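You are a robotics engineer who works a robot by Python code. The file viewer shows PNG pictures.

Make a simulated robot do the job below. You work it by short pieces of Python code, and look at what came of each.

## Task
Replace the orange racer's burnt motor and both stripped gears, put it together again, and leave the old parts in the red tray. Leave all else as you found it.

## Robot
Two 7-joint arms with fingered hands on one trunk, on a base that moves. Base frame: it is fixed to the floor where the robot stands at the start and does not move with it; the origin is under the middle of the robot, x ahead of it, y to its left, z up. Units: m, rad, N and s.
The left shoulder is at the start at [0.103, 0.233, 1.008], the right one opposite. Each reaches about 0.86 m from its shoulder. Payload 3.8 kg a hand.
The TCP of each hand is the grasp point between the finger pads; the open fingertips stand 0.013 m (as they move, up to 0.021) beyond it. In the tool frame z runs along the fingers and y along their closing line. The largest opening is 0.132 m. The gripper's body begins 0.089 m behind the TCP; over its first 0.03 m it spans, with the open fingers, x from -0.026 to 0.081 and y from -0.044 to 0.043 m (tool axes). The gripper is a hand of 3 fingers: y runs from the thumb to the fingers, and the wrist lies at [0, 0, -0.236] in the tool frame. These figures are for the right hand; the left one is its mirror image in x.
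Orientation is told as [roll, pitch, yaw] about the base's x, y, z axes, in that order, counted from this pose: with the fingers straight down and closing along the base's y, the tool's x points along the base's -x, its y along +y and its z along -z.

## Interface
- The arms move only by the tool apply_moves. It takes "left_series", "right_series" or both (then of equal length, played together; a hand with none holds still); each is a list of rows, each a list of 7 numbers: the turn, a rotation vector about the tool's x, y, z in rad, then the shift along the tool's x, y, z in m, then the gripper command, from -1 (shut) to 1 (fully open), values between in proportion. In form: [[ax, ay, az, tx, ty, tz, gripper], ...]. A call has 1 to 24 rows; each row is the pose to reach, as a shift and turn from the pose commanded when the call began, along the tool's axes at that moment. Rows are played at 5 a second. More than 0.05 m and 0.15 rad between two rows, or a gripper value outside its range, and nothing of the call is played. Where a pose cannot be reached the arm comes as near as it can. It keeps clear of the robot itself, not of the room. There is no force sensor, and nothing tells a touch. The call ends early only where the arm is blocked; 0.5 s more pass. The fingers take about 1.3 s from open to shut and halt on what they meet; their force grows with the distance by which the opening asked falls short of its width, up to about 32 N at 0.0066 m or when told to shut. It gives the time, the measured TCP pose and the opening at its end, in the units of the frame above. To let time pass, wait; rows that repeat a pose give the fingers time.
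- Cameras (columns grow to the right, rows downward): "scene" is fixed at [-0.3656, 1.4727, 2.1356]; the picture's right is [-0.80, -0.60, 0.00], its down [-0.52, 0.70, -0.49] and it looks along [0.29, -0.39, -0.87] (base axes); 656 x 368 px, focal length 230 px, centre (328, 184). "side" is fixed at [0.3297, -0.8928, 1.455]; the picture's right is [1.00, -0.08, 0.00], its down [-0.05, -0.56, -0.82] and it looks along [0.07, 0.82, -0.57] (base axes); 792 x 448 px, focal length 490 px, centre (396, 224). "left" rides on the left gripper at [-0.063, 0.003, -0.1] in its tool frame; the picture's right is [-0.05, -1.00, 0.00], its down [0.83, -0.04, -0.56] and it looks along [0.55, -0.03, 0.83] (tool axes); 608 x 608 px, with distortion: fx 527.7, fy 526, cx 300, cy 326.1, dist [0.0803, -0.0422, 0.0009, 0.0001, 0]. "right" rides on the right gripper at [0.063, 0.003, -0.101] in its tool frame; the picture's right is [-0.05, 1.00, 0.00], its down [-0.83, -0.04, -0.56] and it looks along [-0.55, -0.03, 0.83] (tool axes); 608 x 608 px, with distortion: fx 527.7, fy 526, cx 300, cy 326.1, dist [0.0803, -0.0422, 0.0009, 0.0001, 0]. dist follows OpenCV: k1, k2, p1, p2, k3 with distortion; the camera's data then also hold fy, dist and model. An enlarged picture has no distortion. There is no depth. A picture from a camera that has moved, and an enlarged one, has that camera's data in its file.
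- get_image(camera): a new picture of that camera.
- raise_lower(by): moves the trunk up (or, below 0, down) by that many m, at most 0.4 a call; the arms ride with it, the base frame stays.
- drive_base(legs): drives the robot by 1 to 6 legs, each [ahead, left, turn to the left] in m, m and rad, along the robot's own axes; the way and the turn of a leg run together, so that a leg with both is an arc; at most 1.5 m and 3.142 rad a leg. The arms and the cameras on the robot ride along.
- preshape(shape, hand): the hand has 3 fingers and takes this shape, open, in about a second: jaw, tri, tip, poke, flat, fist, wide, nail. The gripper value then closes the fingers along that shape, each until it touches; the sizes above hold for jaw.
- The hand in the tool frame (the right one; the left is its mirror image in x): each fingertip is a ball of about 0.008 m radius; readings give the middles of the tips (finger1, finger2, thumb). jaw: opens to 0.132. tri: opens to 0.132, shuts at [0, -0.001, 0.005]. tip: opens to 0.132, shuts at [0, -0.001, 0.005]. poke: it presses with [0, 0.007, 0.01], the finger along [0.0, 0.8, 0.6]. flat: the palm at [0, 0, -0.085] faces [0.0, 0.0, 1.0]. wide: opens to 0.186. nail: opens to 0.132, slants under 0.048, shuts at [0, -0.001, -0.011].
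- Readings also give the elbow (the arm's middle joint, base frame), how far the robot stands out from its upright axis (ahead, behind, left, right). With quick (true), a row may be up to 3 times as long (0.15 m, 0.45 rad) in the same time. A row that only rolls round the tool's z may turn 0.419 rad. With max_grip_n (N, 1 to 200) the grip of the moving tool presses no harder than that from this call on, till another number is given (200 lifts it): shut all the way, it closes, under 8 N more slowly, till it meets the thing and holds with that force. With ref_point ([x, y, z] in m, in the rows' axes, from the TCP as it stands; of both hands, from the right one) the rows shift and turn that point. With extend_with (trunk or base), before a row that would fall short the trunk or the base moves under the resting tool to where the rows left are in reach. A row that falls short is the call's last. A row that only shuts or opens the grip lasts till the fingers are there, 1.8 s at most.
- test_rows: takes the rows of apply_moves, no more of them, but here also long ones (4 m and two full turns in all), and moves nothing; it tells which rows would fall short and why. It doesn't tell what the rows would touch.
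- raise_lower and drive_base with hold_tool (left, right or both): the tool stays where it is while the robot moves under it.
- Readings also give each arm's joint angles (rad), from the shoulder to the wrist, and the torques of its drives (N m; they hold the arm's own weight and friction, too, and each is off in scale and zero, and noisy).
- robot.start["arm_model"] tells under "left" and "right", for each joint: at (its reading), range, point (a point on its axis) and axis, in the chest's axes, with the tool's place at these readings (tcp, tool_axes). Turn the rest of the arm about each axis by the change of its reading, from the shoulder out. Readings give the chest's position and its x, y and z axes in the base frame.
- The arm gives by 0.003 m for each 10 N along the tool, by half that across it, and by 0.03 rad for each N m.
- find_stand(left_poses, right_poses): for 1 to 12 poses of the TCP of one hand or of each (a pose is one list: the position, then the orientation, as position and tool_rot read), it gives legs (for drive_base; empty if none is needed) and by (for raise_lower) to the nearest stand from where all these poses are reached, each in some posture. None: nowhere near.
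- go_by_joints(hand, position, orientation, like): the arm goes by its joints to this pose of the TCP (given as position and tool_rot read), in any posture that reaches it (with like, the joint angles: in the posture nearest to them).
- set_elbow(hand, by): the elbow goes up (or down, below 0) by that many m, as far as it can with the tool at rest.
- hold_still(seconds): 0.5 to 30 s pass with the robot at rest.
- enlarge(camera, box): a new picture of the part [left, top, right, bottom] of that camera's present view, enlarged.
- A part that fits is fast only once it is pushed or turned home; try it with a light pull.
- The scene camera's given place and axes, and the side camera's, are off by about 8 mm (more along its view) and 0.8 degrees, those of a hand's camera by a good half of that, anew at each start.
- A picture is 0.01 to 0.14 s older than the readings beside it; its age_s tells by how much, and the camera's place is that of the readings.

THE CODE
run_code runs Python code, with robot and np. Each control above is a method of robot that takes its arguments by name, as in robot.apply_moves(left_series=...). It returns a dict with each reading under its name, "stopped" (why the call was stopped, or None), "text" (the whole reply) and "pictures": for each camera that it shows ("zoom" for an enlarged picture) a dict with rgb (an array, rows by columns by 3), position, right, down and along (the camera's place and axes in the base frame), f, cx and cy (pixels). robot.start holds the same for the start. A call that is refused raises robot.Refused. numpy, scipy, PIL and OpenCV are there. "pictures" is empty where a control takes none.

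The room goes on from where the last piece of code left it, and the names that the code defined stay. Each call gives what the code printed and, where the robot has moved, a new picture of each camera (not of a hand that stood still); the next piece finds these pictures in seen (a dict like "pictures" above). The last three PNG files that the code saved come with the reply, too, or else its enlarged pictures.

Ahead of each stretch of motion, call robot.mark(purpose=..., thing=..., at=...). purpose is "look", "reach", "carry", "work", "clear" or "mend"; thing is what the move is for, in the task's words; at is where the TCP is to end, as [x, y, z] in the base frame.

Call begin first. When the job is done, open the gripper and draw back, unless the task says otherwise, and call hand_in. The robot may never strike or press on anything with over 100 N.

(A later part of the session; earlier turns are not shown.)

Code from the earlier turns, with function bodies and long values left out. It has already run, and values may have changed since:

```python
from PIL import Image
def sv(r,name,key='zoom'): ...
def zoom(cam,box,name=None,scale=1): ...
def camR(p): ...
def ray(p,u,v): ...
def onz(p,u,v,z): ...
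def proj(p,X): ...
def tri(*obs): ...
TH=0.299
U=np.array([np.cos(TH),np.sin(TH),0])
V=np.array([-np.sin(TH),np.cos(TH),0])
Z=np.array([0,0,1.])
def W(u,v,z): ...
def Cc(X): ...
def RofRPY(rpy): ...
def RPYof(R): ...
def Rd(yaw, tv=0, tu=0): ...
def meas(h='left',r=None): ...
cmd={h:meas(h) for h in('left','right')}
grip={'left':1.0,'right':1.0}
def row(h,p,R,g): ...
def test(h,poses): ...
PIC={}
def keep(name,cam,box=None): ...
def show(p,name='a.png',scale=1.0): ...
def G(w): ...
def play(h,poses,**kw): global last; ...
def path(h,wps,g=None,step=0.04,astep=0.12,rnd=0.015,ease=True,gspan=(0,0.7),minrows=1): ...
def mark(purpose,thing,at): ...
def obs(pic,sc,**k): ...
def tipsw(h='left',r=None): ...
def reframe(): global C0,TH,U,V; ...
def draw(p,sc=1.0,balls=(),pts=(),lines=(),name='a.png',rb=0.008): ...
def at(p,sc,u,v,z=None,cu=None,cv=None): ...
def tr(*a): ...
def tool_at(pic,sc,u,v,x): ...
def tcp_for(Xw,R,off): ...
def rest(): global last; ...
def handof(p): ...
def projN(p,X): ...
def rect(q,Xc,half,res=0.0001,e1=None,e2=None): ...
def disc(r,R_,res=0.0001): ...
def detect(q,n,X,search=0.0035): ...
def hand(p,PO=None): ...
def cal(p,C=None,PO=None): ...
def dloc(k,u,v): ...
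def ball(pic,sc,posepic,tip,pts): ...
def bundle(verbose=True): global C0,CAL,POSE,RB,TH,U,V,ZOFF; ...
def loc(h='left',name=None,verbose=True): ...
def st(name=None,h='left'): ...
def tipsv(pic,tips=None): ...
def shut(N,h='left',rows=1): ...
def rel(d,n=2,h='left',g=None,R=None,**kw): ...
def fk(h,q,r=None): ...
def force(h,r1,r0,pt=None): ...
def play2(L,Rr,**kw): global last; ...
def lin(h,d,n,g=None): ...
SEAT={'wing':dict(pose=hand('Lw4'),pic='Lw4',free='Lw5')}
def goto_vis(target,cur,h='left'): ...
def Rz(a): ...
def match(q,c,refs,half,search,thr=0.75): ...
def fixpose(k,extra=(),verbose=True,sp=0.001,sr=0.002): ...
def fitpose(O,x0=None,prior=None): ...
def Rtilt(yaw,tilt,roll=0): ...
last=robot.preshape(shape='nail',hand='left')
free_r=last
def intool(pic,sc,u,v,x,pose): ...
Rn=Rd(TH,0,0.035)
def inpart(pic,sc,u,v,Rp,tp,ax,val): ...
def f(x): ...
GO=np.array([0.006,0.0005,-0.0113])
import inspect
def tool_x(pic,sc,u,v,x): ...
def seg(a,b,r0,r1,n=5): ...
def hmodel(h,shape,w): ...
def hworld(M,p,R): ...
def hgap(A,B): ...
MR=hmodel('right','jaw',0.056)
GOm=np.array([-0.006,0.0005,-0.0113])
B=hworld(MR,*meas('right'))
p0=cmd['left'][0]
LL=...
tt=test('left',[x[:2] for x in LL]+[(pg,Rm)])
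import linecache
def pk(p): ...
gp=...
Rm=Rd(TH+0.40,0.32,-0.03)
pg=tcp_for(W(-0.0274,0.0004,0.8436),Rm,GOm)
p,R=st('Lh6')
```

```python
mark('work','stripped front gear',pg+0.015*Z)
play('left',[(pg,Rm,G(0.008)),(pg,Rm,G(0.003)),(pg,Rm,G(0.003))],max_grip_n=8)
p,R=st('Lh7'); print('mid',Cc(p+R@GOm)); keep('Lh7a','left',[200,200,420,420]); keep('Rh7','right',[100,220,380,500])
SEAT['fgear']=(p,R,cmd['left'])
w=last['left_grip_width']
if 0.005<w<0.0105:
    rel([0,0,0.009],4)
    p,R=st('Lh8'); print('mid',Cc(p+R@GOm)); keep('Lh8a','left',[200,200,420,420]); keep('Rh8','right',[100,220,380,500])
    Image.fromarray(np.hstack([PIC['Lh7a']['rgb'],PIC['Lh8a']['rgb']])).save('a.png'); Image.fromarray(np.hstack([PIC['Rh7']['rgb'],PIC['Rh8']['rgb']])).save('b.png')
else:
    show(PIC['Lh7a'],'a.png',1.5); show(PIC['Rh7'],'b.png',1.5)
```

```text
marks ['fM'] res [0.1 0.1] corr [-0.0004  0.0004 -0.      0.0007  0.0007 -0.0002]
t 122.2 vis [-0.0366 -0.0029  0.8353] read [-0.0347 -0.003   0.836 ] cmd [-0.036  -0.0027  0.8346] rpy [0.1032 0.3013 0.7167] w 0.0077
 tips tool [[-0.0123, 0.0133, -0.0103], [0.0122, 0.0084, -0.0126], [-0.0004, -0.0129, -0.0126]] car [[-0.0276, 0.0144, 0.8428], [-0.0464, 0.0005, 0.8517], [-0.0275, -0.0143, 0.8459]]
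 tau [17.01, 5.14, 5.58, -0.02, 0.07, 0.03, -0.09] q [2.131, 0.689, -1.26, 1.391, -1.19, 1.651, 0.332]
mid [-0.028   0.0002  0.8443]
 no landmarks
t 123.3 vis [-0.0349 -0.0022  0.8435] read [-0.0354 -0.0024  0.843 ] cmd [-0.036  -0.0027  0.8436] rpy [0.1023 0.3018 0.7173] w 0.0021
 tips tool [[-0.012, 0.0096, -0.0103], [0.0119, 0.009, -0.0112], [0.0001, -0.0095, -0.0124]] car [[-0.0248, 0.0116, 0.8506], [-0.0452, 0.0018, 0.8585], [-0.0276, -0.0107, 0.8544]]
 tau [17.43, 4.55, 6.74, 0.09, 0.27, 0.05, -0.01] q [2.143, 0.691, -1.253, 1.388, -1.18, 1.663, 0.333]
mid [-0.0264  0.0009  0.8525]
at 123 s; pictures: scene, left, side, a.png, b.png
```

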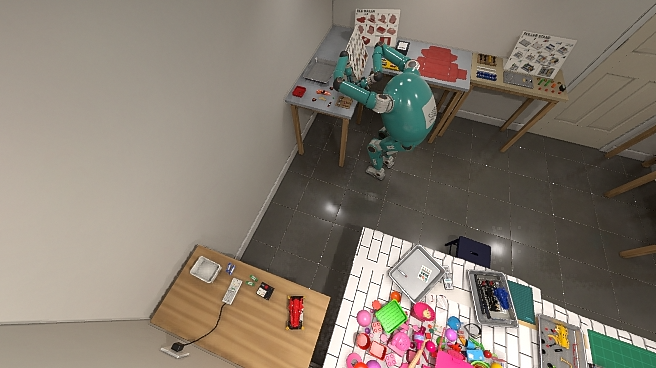

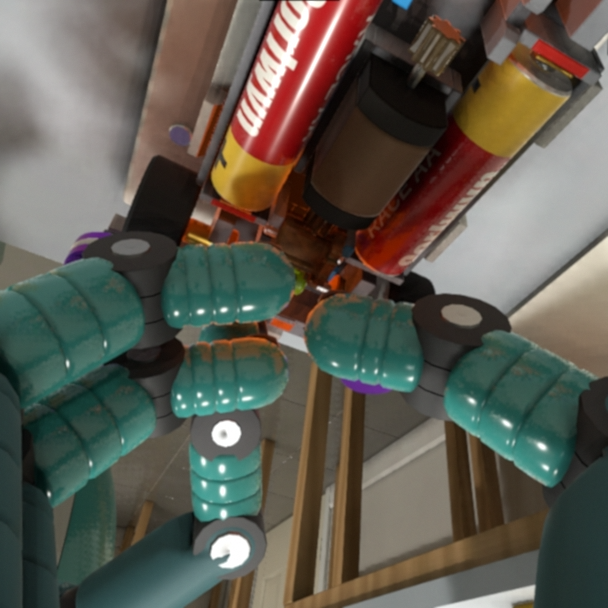

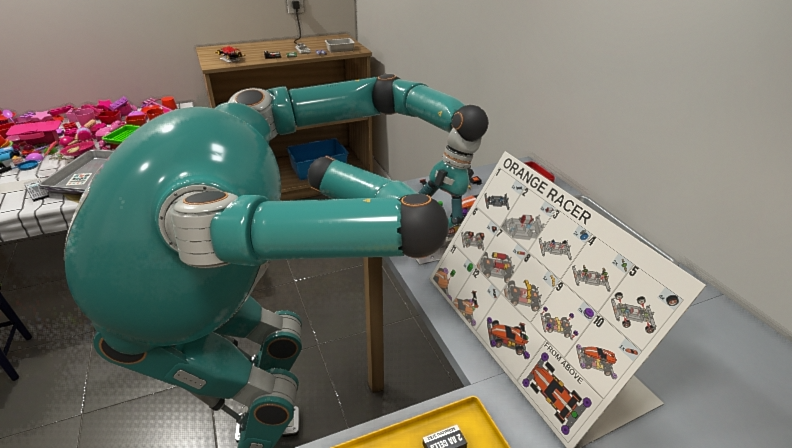

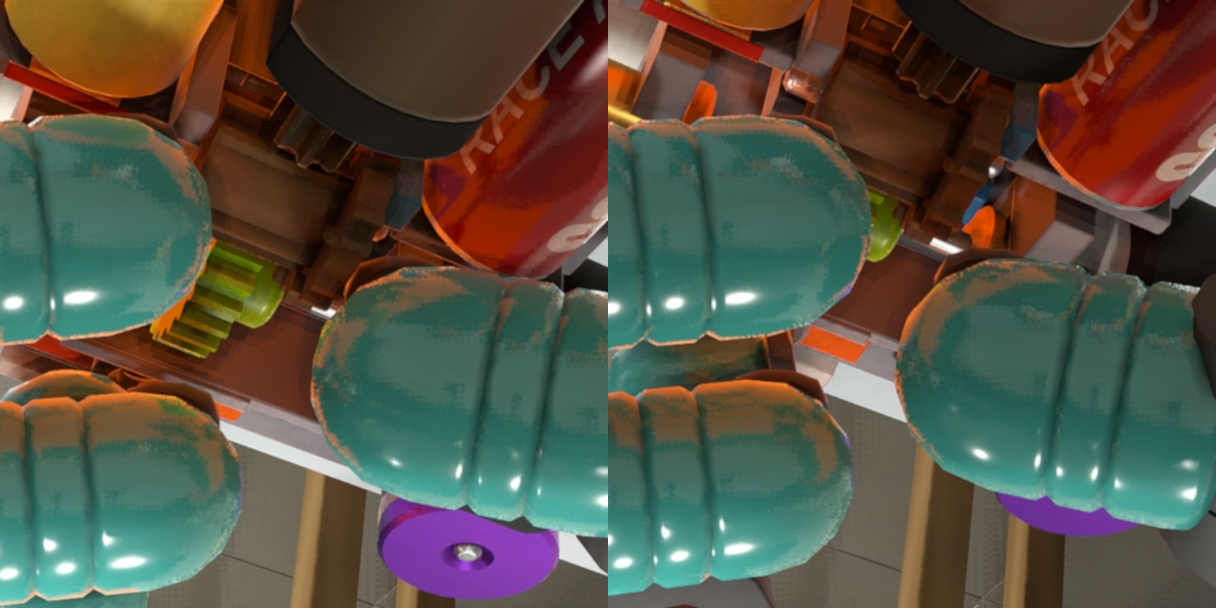

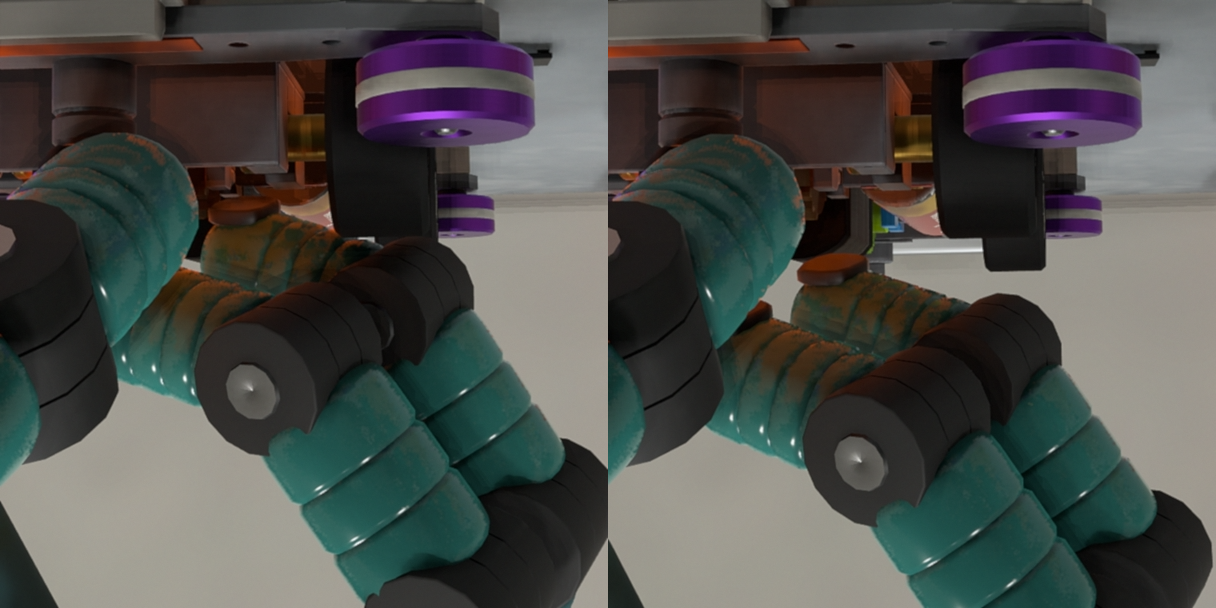

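```python
def crop(name,box,sc,pts=(),balls=(),lines=()):
    draw(name,sc,pts=pts,balls=balls,lines=lines,name='_t.png'); im=np.array(Image.open('_t.png'))
    x0,y0,x1,y1=[int(b*sc) for b in box]; im=im[y0:y1,x0:x1].astype(float); return (255*(im/255)**0.6).astype(np.uint8)
circ=lambda u,v,z,r:[W(u+r*np.cos(a),v,z+r*np.sin(a)) for a in np.linspace(0,2*np.pi,30)]
for k in ('Rh5','Rh6','Rh7','Rh8'): fixpose(k)
post=[W(-0.0345,0.0074,0.834),W(-0.0345,0.0099,0.834),W(-0.0227,0.0099,0.834),W(-0.0227,0.0074,0.834),W(-0.0345,0.0074,0.834)]
ims=[crop(k,(160,140,320,260),4,lines=[post,circ(-0.0285,0.0067,0.8324,0.0056)] if k=='Rh8' else []) for k in ('Rh5','Rh6','Rh7','Rh8')]
Image.fromarray(np.vstack([np.hstack(ims[:2]),np.hstack(ims[2:])])).save('a.png')
import os; os.remove('_t.png')
```

```text
marks ['hfP1', 'hfP2'] res [0.  0.6 0.7] corr [-0.0001  0.0002  0.      0.0005  0.0002 -0.0002]
 marks ['hfP1', 'hfP2'] res [0.  0.3 0.4] corr [-0.0001  0.0002  0.      0.0004  0.0002 -0.0001]
 marks ['hfP1', 'hfP2'] res [0.1 0.1 0.1] corr [-0.0001  0.0002  0.      0.0004  0.0002  0.    ]
 marks ['hfP1', 'hfP2'] res [0.1 0.3 0.4] corr [-0.0001  0.0002  0.      0.0004  0.0002 -0.0001]
at 123 s; pictures: a.png
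```

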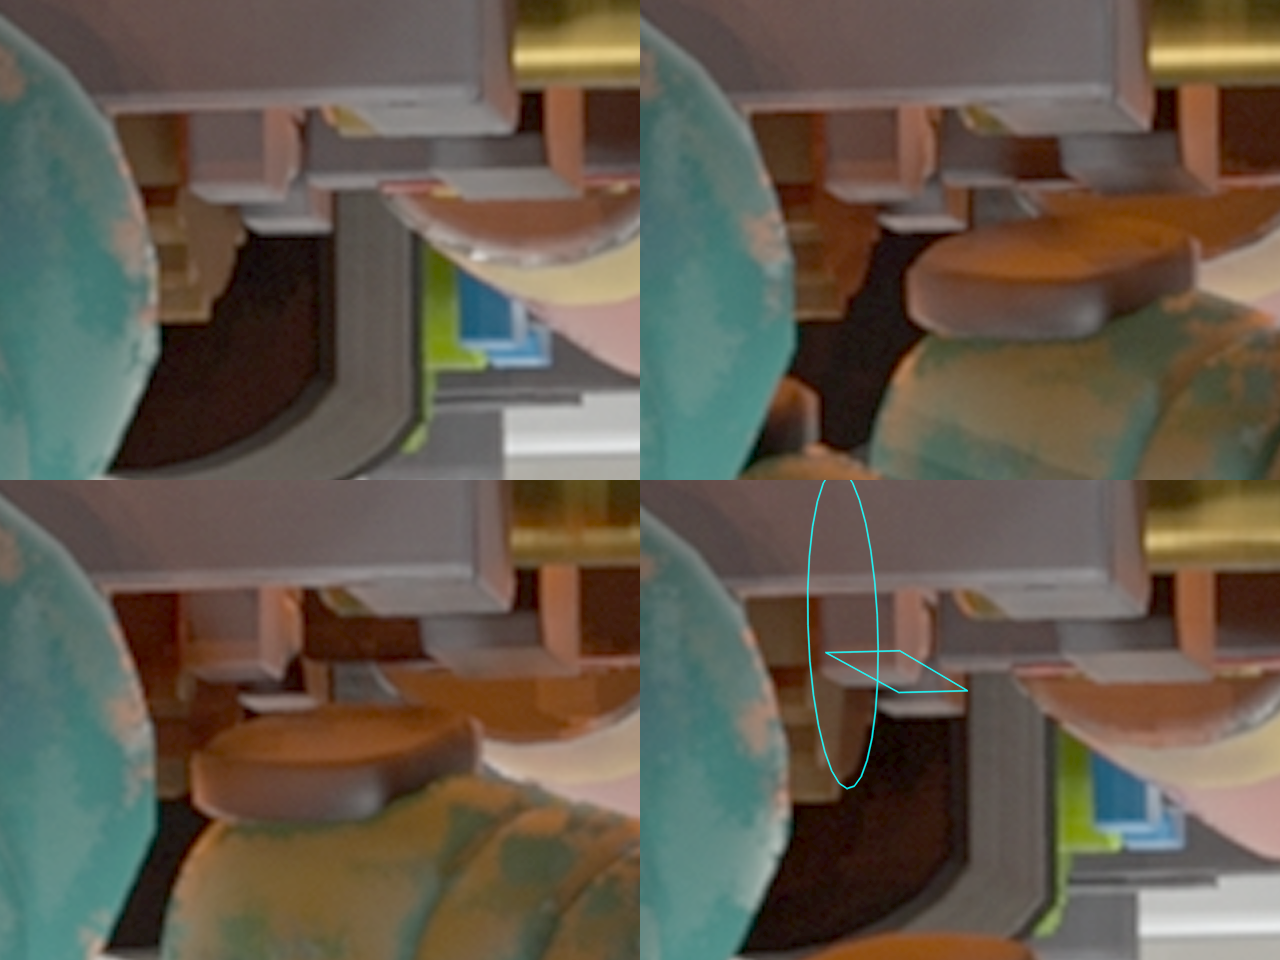

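```python
B=hworld(MR,*meas('right'))
for t in (0.24,0.28,0.32):
    Rf=Rd(TH+np.pi-0.40,t,0); pg2=tcp_for(W(-0.0282,-0.0003,0.8444),Rf,GO)
    print(t,hgap(hworld(hmodel('left','nail',0.0145),pg2,Rf),B),hgap(hworld(hmodel('left','nail',0.004),pg2,Rf),B))
Rf=Rd(TH+np.pi-0.40,0.29,0); pg2=tcp_for(W(-0.0282,-0.0003,0.8444),Rf,GO)
p0=cmd['left'][0]
wp=[(p0+0.018*Z+0.008*U,Rd(TH+0.6,0.31)),(W(-0.02,0.0,0.872),Rd(TH+1.5,0.30)),(pg2+0.028*Z+0.008*U,Rd(TH+2.5,0.29)),(pg2+0.014*Z,Rf)]
LL=path('left',wp,g=G(0.0145),gspan=(0.2,0.7),rnd=0.008,step=0.035,astep=0.135)
print(len(LL),min(hgap(hworld(hmodel('left','nail',0.0145),*x[:2]),B) for x in LL))
print(test('left',[x[:2] for x in LL[1::2]]+[LL[-1][:2],(pg2,Rf)]))
print(last["left joints allow a turn about the tool's z of"])
```

```text
0.24 (0.0035, 13, 27) (0.0033, 13, 26)
0.28 (0.004, 13, 27) (0.0038, 13, 27)
0.32 (0.0045, 13, 27) (0.0042, 13, 27)
23 (0.0084, 0, 27)
every row is in reach
left fingertips at the last pose, as now bent (base frame): [[0.482, -0.017, 0.85], [0.505, -0.019, 0.843], [0.496, 0.001, 0.845]]
[3.316, -3.316]
at 123 s; pictures: scene, side
```

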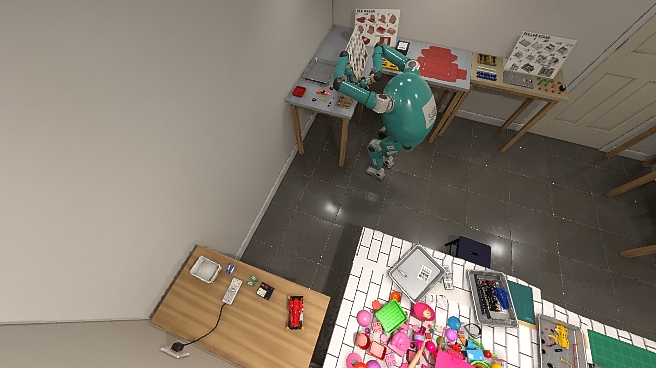

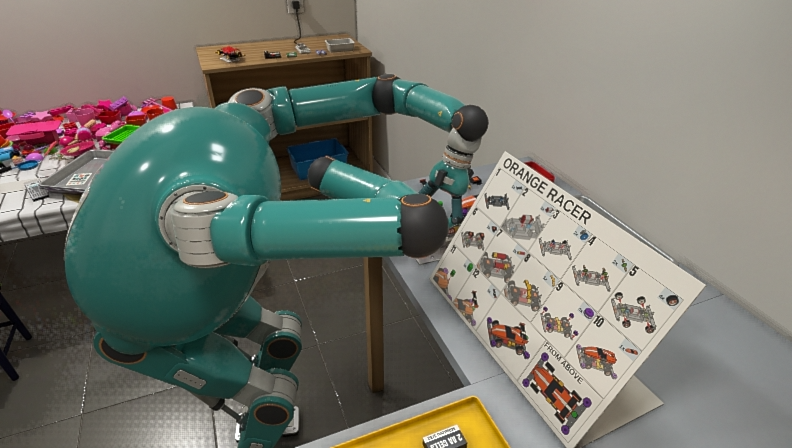

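```python
Rf=Rd(TH+np.pi-0.40,0.27,0); pg2=tcp_for(W(-0.0282,-0.0003,0.8444),Rf,GO)
wp[-1]=(pg2+0.012*Z,Rf)
LL=path('left',wp,g=G(0.0145),gspan=(0.2,0.7),rnd=0.008,step=0.035,astep=0.135)
mark('mend','stripped front gear',pg2)
play('left',LL)
p,R=st('Lh9'); print('mid',Cc(p+R@GO)); keep('Lh9a','left',[200,160,420,380]); keep('Rh9','right',[100,220,380,500])
draw('Lh9a',1.5,pts=gp,name='a.png'); show(PIC['Rh9'],'b.png',1.5)
```

```text
marks ['fP', 'hrP1', 'hrM1', 'hrM2'] res [0.4 0.5 1. ] corr [-0.0008  0.0004 -0.0046 -0.0022  0.0003  0.0002]
t 128.4 vis [-0.0366  0.0006  0.8472] read [-0.037   0.0024  0.8476] cmd [-0.0364  0.0025  0.8469] rpy [ 0.1071 -0.2495  3.0352] w 0.0131
 tips tool [[-0.0118, 0.0146, -0.0111], [0.0121, 0.0147, -0.0103], [0.0003, -0.0158, -0.0118]] car [[-0.0495, -0.0084, 0.8623], [-0.0285, -0.0176, 0.8556], [-0.0273, 0.0151, 0.8568]]
 tau [17.29, 5.0, 5.93, -0.93, 0.29, 0.02, 0.03] q [2.368, 0.728, -1.592, 1.429, -0.986, 1.482, 2.615]
mid [-0.0284 -0.0022  0.8566]
at 128 s; pictures: scene, left, side, a.png, b.png
```

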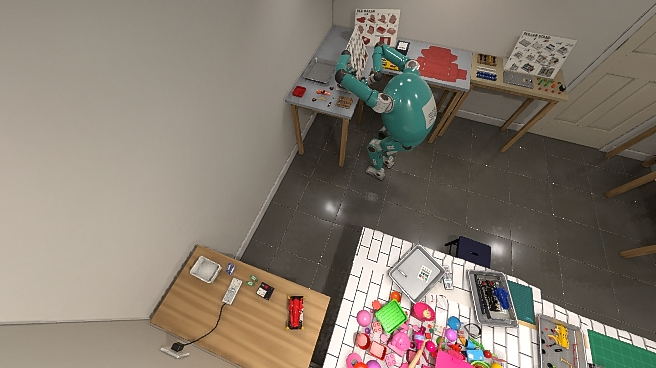

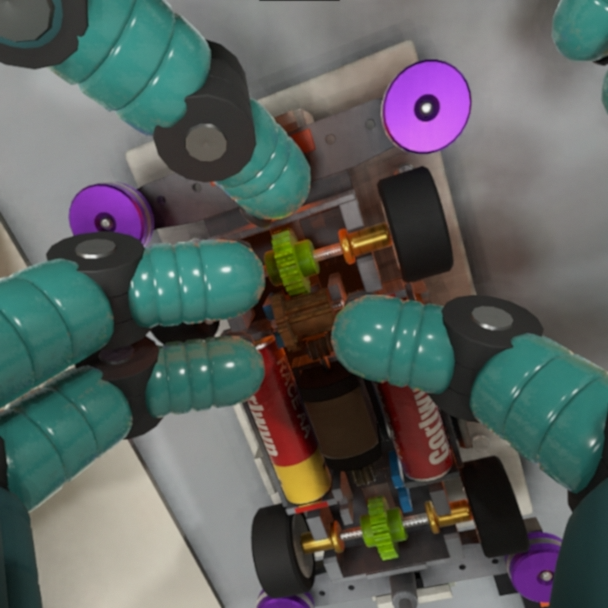

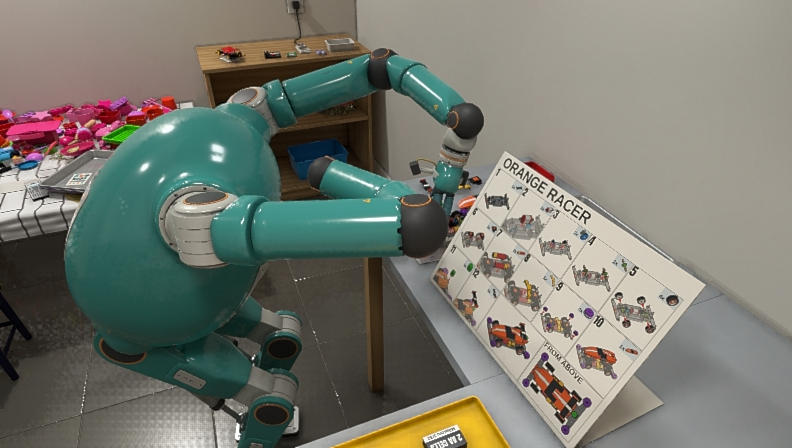

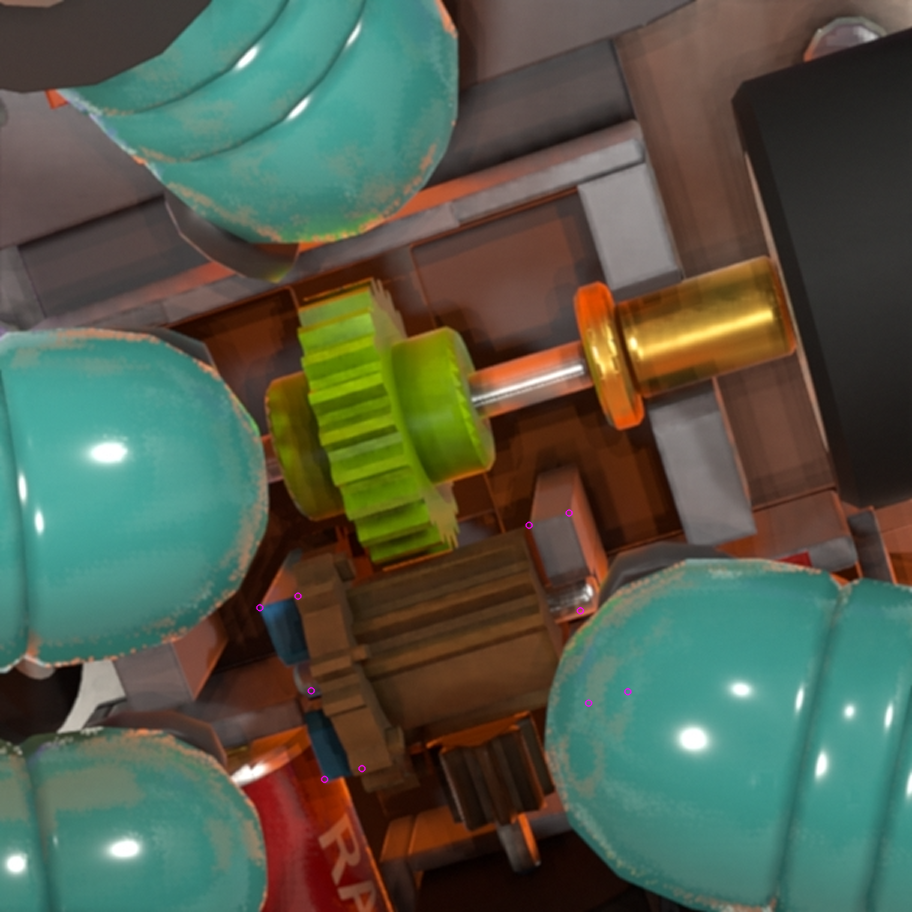

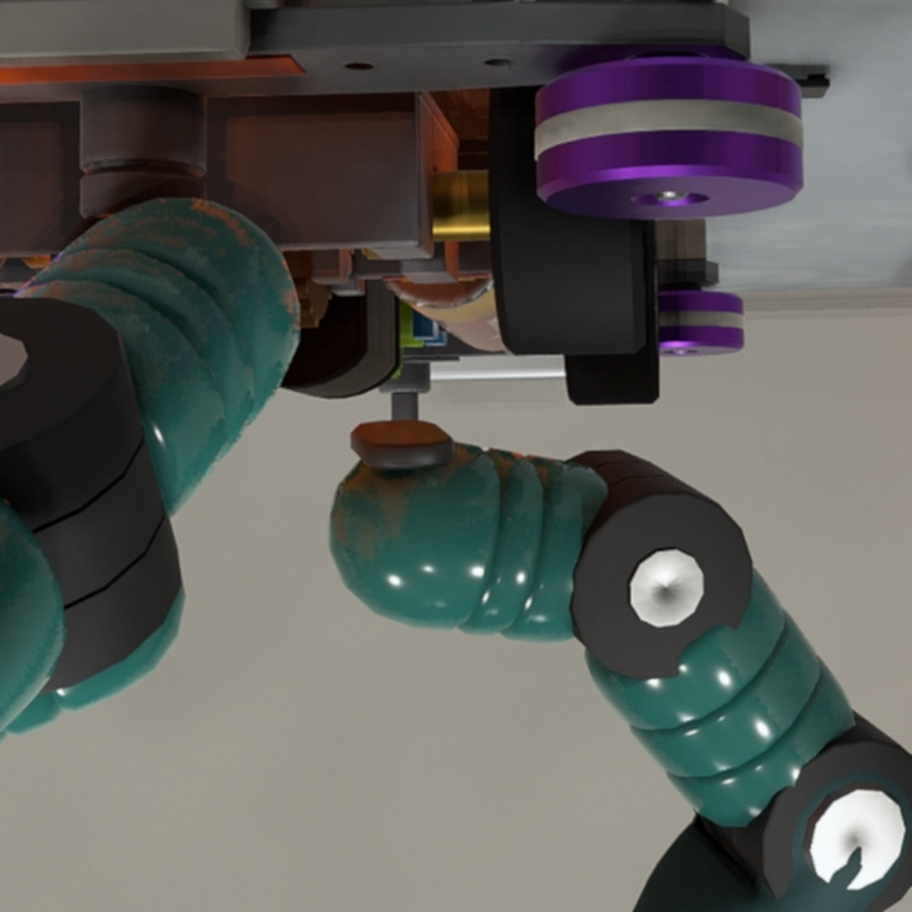

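```python
pg2=tcp_for(W(-0.0283,0.0011,0.8432),Rf,GO)
mark('mend','stripped front gear',pg2)
play('left',path('left',[(cmd['left'][0]+0.0014*V-0.004*Z,None),(pg2,Rf)],step=0.006,minrows=3,rnd=0.002)+[(pg2,Rf,G(0.008)),(pg2,Rf,G(0.003)),(pg2,Rf,G(0.003))],max_grip_n=10)
p,R=st('Lh10'); print('mid',Cc(p+R@GO)); keep('Lh10a','left',[200,220,420,440]); keep('Rh10','right',[140,260,280,400])
show(PIC['Lh10a'],'a.png',1.5); Image.fromarray(crop('Rh10',(0,0,608,608),1.5)).save('b.png'); os.remove('_t.png')
```

```text
marks ['fP', 'fM'] res [0.5 0.7 0.7] corr [-0.0004  0.0001 -0.002  -0.0018  0.0003  0.0008]
t 131.1 vis [-0.0366  0.0025  0.8349] read [-0.0369  0.003   0.8345] cmd [-0.0365  0.0039  0.8337] rpy [ 0.1074 -0.2493  3.0317] w 0.0057
 tips tool [[-0.0116, 0.0077, -0.0116], [0.0117, 0.0126, -0.0097], [0.0001, -0.0119, -0.0116]] car [[-0.0467, -0.0001, 0.8498], [-0.0283, -0.0136, 0.8427], [-0.029, 0.0135, 0.8448]]
 tau [16.18, 4.64, 5.3, -1.78, 0.18, 0.32, -0.08] q [2.349, 0.731, -1.599, 1.445, -1.0, 1.459, 2.615]
mid [-0.0284 -0.0002  0.8444]
at 131 s; pictures: scene, left, side, a.png, b.png
```

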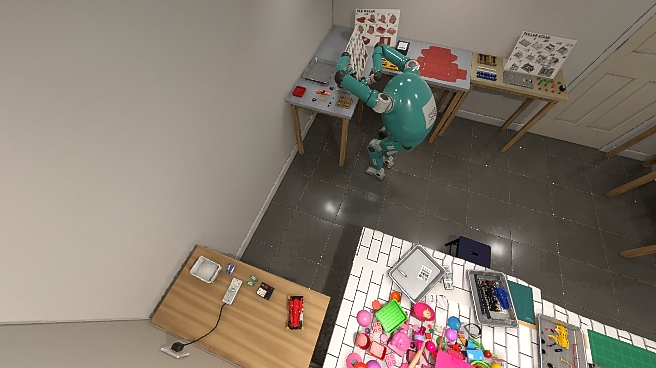

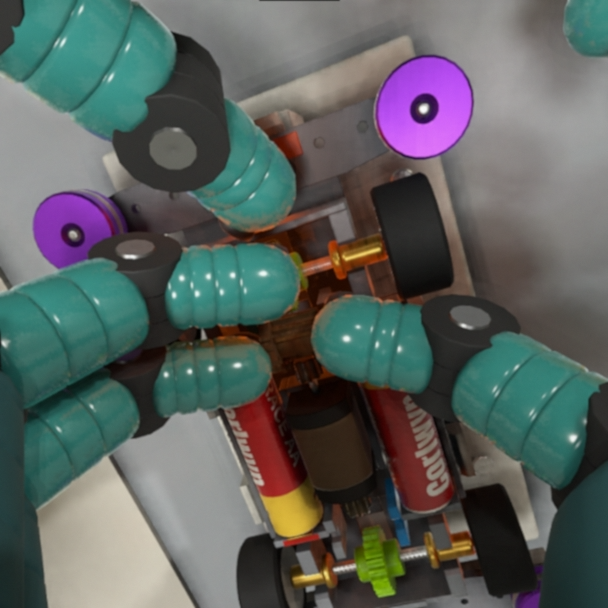

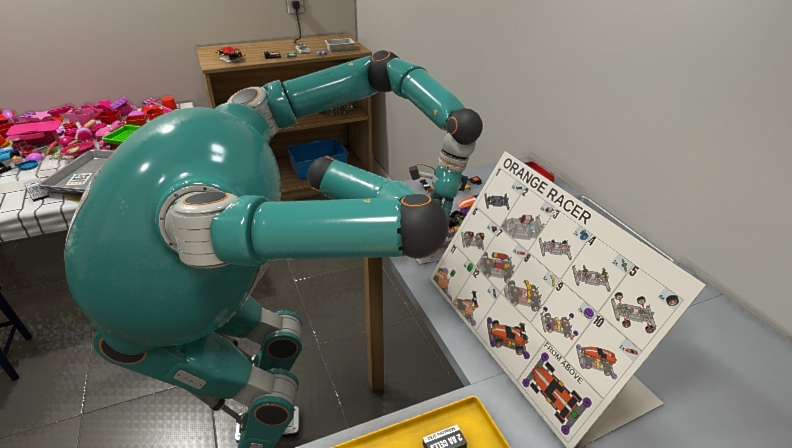

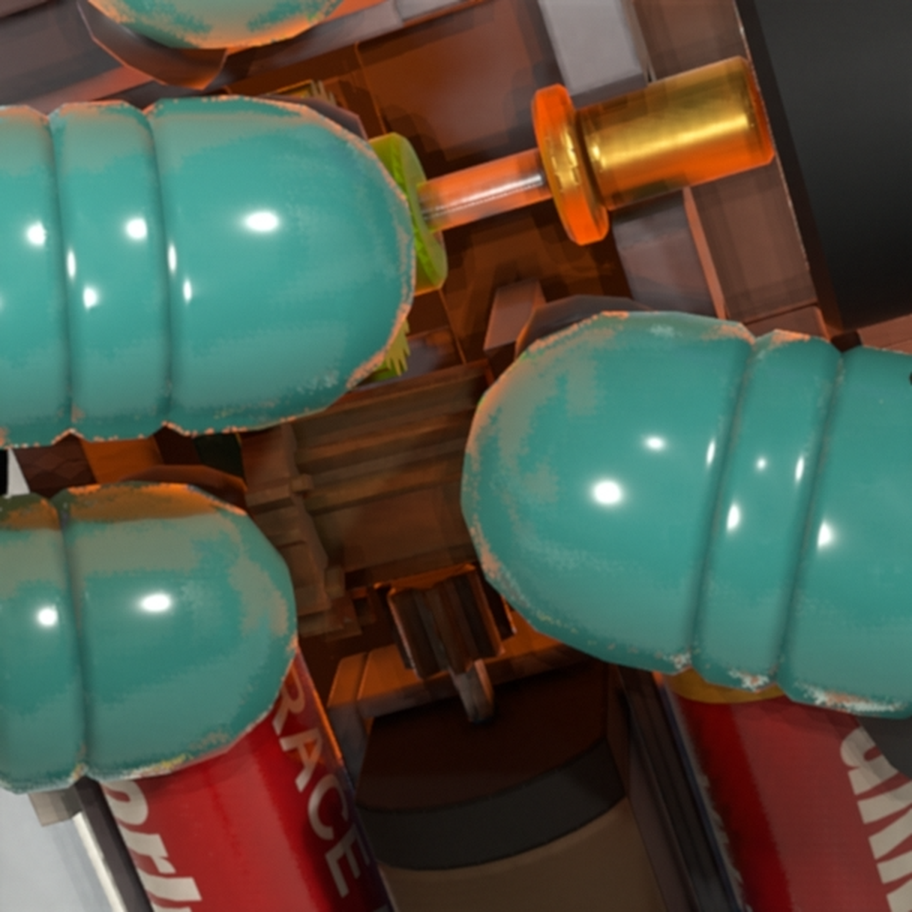

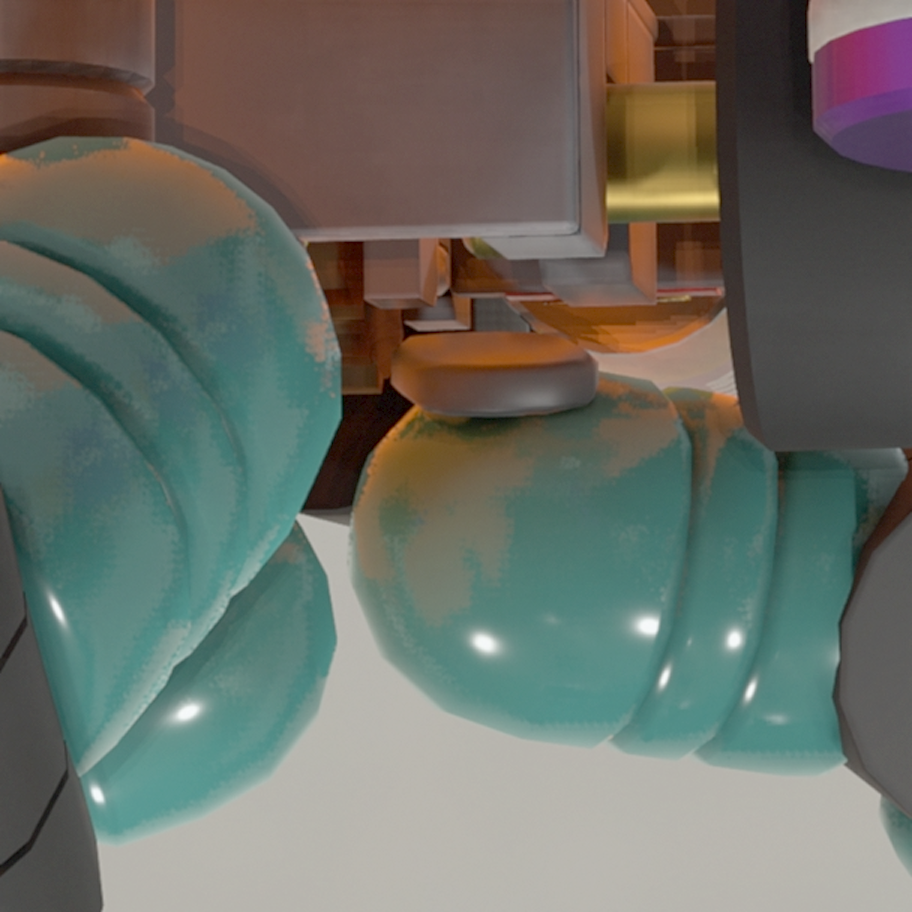

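```python
mark('work','stripped front gear',pg2+0.012*Z)
SEAT['fgear']=(p,R,cmd['left'])
play('left',[(pg2+d*Z,Rf,grip['left']) for d in (0.0015,0.003,0.005,0.008,0.012)])
p,R=st('Lh11'); print('mid',Cc(p+R@GO)); keep('Lh11a','left',[200,220,420,440]); keep('Rh11','right',[120,260,300,440])
Image.fromarray(np.hstack([PIC['Lh11a']['rgb'],crop('Rh11',(0,0,608,608),1)])).save('a.png'); os.remove('_t.png')
```

```text
marks ['fP', 'fM', 'hrP1', 'hrM1', 'hrM2'] res [0.3 0.4 0.4] corr [-0.0004 -0.0003 -0.0033 -0.0024  0.0007 -0.0002]
t 132.6 vis [-0.0367  0.0021  0.8466] read [-0.0373  0.0041  0.8469] cmd [-0.0365  0.0039  0.8457] rpy [ 0.1077 -0.2502  3.0337] w 0.0053
 tips tool [[-0.0116, 0.0077, -0.0116], [0.0117, 0.0126, -0.0097], [0.0001, -0.0119, -0.0116]] car [[-0.0467, -0.0006, 0.8615], [-0.0283, -0.014, 0.8544], [-0.0291, 0.013, 0.8566]]
 tau [16.07, 4.06, 5.85, -1.53, 0.17, 0.06, 0.04] q [2.389, 0.735, -1.618, 1.436, -0.965, 1.466, 2.604]
mid [-0.0285 -0.0007  0.8561]
at 133 s; pictures: scene, left, side, a.png
```

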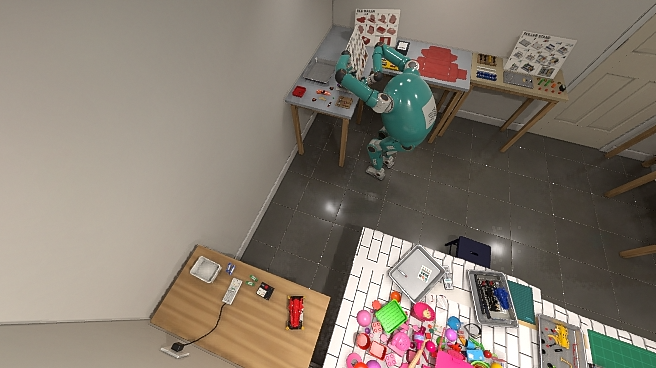

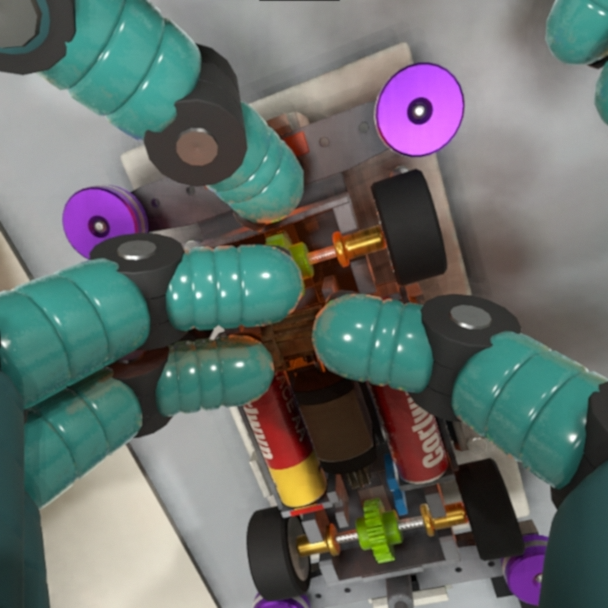

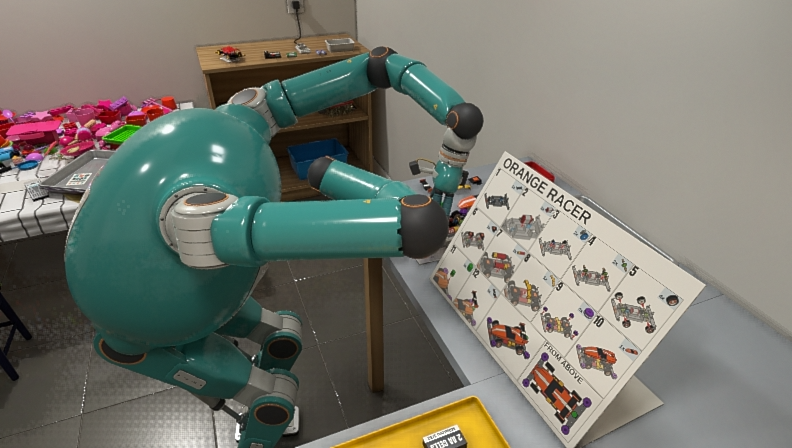

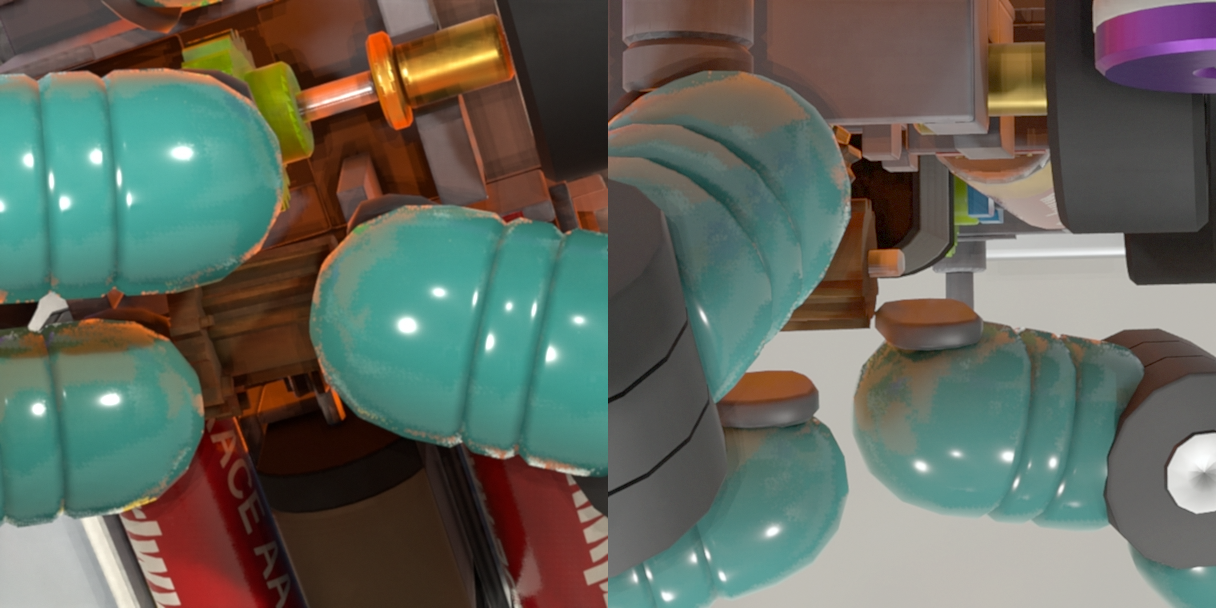

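```python
print('gear1',at('Sc10',1.5,214,343,z=0.791))
Rt=Rd(TH-0.2,-0.45,0)
pT=tcp_for(W(0.342,0.187,0.832),Rt,GO)
p0=cmd['left'][0]
wp=[(p0+0.022*Z+0.008*U,Rd(TH+np.pi-0.5,0.26)),(W(0.06,0.04,0.882),Rd(TH+1.9,0.1)),(W(0.19,0.11,0.882),Rd(TH+0.9,-0.15)),(pT+0.04*Z-0.03*U,Rd(TH-0.05,-0.42)),(pT,Rt)]
LL=path('left',wp,rnd=0.018,step=0.036,astep=0.138)
print(len(LL),min(hgap(hworld(hmodel('left','nail',0.006),*x[:2]),B) for x in LL))
tt=test('left',[x[:2] for x in LL[1::3]]+[LL[-1][:2],(pT-0.027*Z,Rt)]); print(tt[:150])
if tt.startswith('every'):
    mark('carry','stripped front gear to the red tray',pT-0.026*Z)
    play('left',LL)
    keep('Lt4','left'); show(PIC['Lt4'],'a.png',1.5)
    print(last['left_grip_width'],Cc(meas('left')[0]),last['left_joint angles'])
```

```text
gear1 [0.3635 0.1922 0.791 ]
29 (0.0102, 15, 29)
every row is in reach
left fingertips at the last pose, as now bent (base frame): [[0.814, 0.287, 0.814], [0.792, 0.29, 0.802], [0.805, 0.266, 0.807]]
0.0053 [0.3512 0.1868 0.8248] [2.14, 0.782, -1.529, 0.602, -1.621, 1.18, -1.136]
at 139 s; pictures: scene, left, side, a.png
```

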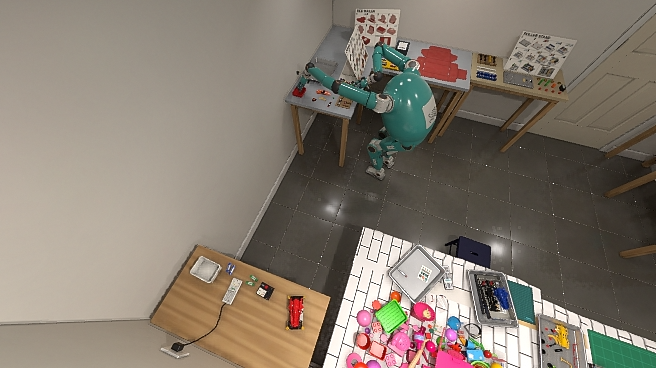

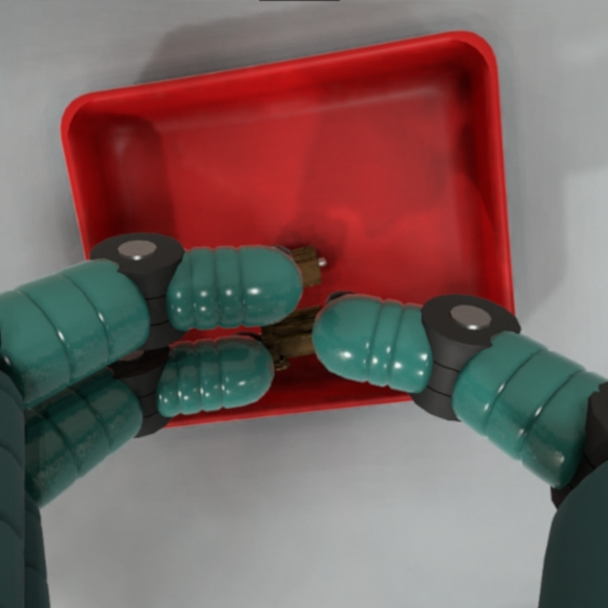

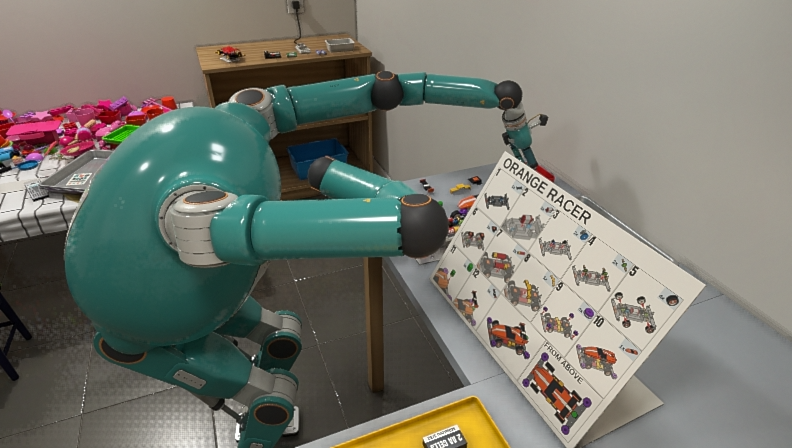

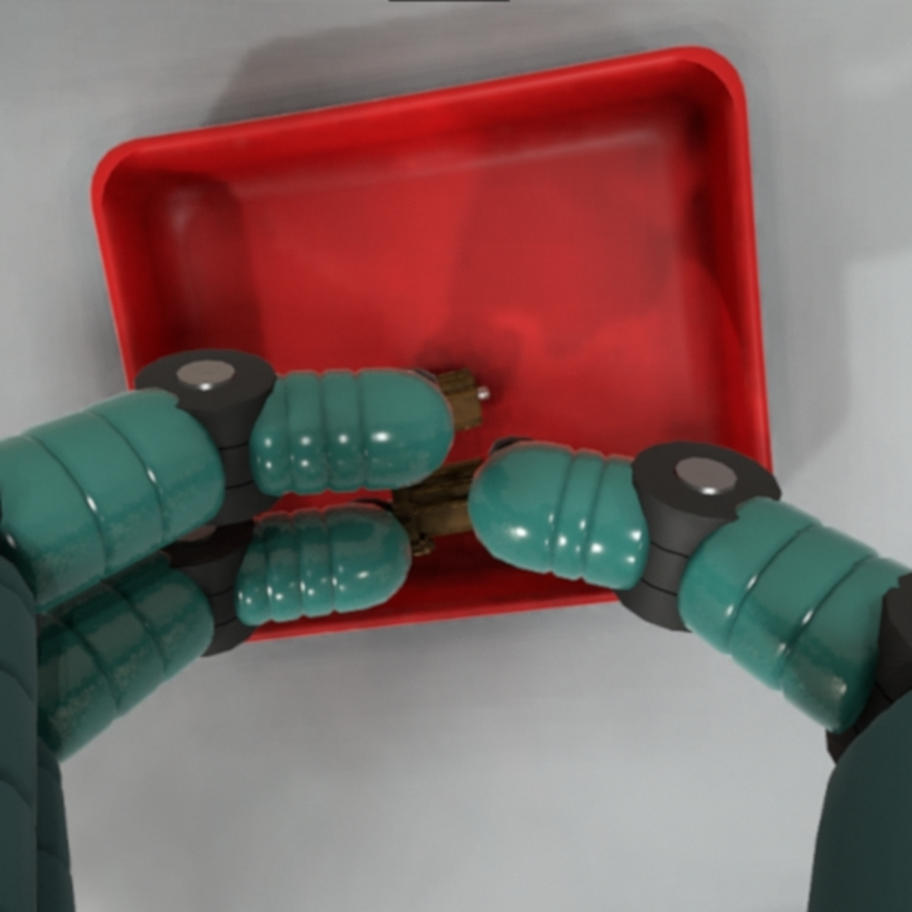

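```python
pT2=cmd['left'][0]-0.003*U-0.0262*Z
mark('carry','stripped front gear to the red tray',pT2)
play('left',path('left',[(pT2,None)],step=0.012))
print(last['left_grip_width'],Cc(meas('left')[0]))
mark('clear','stripped front gear',pT2)
play('left',[(pT2,Rt,G(0.016))]*2)
keep('Lt5','left'); print(last['left_grip_width'])
def motorlines(u0=-0.011,u1=0.011,hw=0.0075,zc=0.8315,r=0.01):
    a=np.arcsin(hw/r); L=[]
    for u in (u0,u1): L.append([W(u,-hw,zc)]+[W(u,r*np.sin(t),zc+r*np.cos(t)) for t in np.linspace(-a,a,15)]+[W(u,hw,zc)])
    return L
ML=motorlines(zc=0.8305)
draw('Lh5b',1.0,lines=ML,name='_a.png'); draw('Lh10a',1.0,lines=ML,name='_b.png'); draw('Lf2',1.0,lines=ML,name='_c.png')
Image.fromarray(np.vstack([np.hstack([np.array(Image.open('_a.png')),np.array(Image.open('_b.png'))]),np.hstack([np.array(Image.open('_c.png')),crop('Rh5',(150,130,302,282),4,lines=ML)])])).save('a.png')
for f_ in ('_a.png','_b.png','_c.png','_t.png'): os.remove(f_)
show(PIC['L0_motor'],'b.png',1.3)
```

```text
0.0053 [0.3484 0.1863 0.7982]
0.0157
at 142 s; pictures: scene, left, side, a.png, b.png
```

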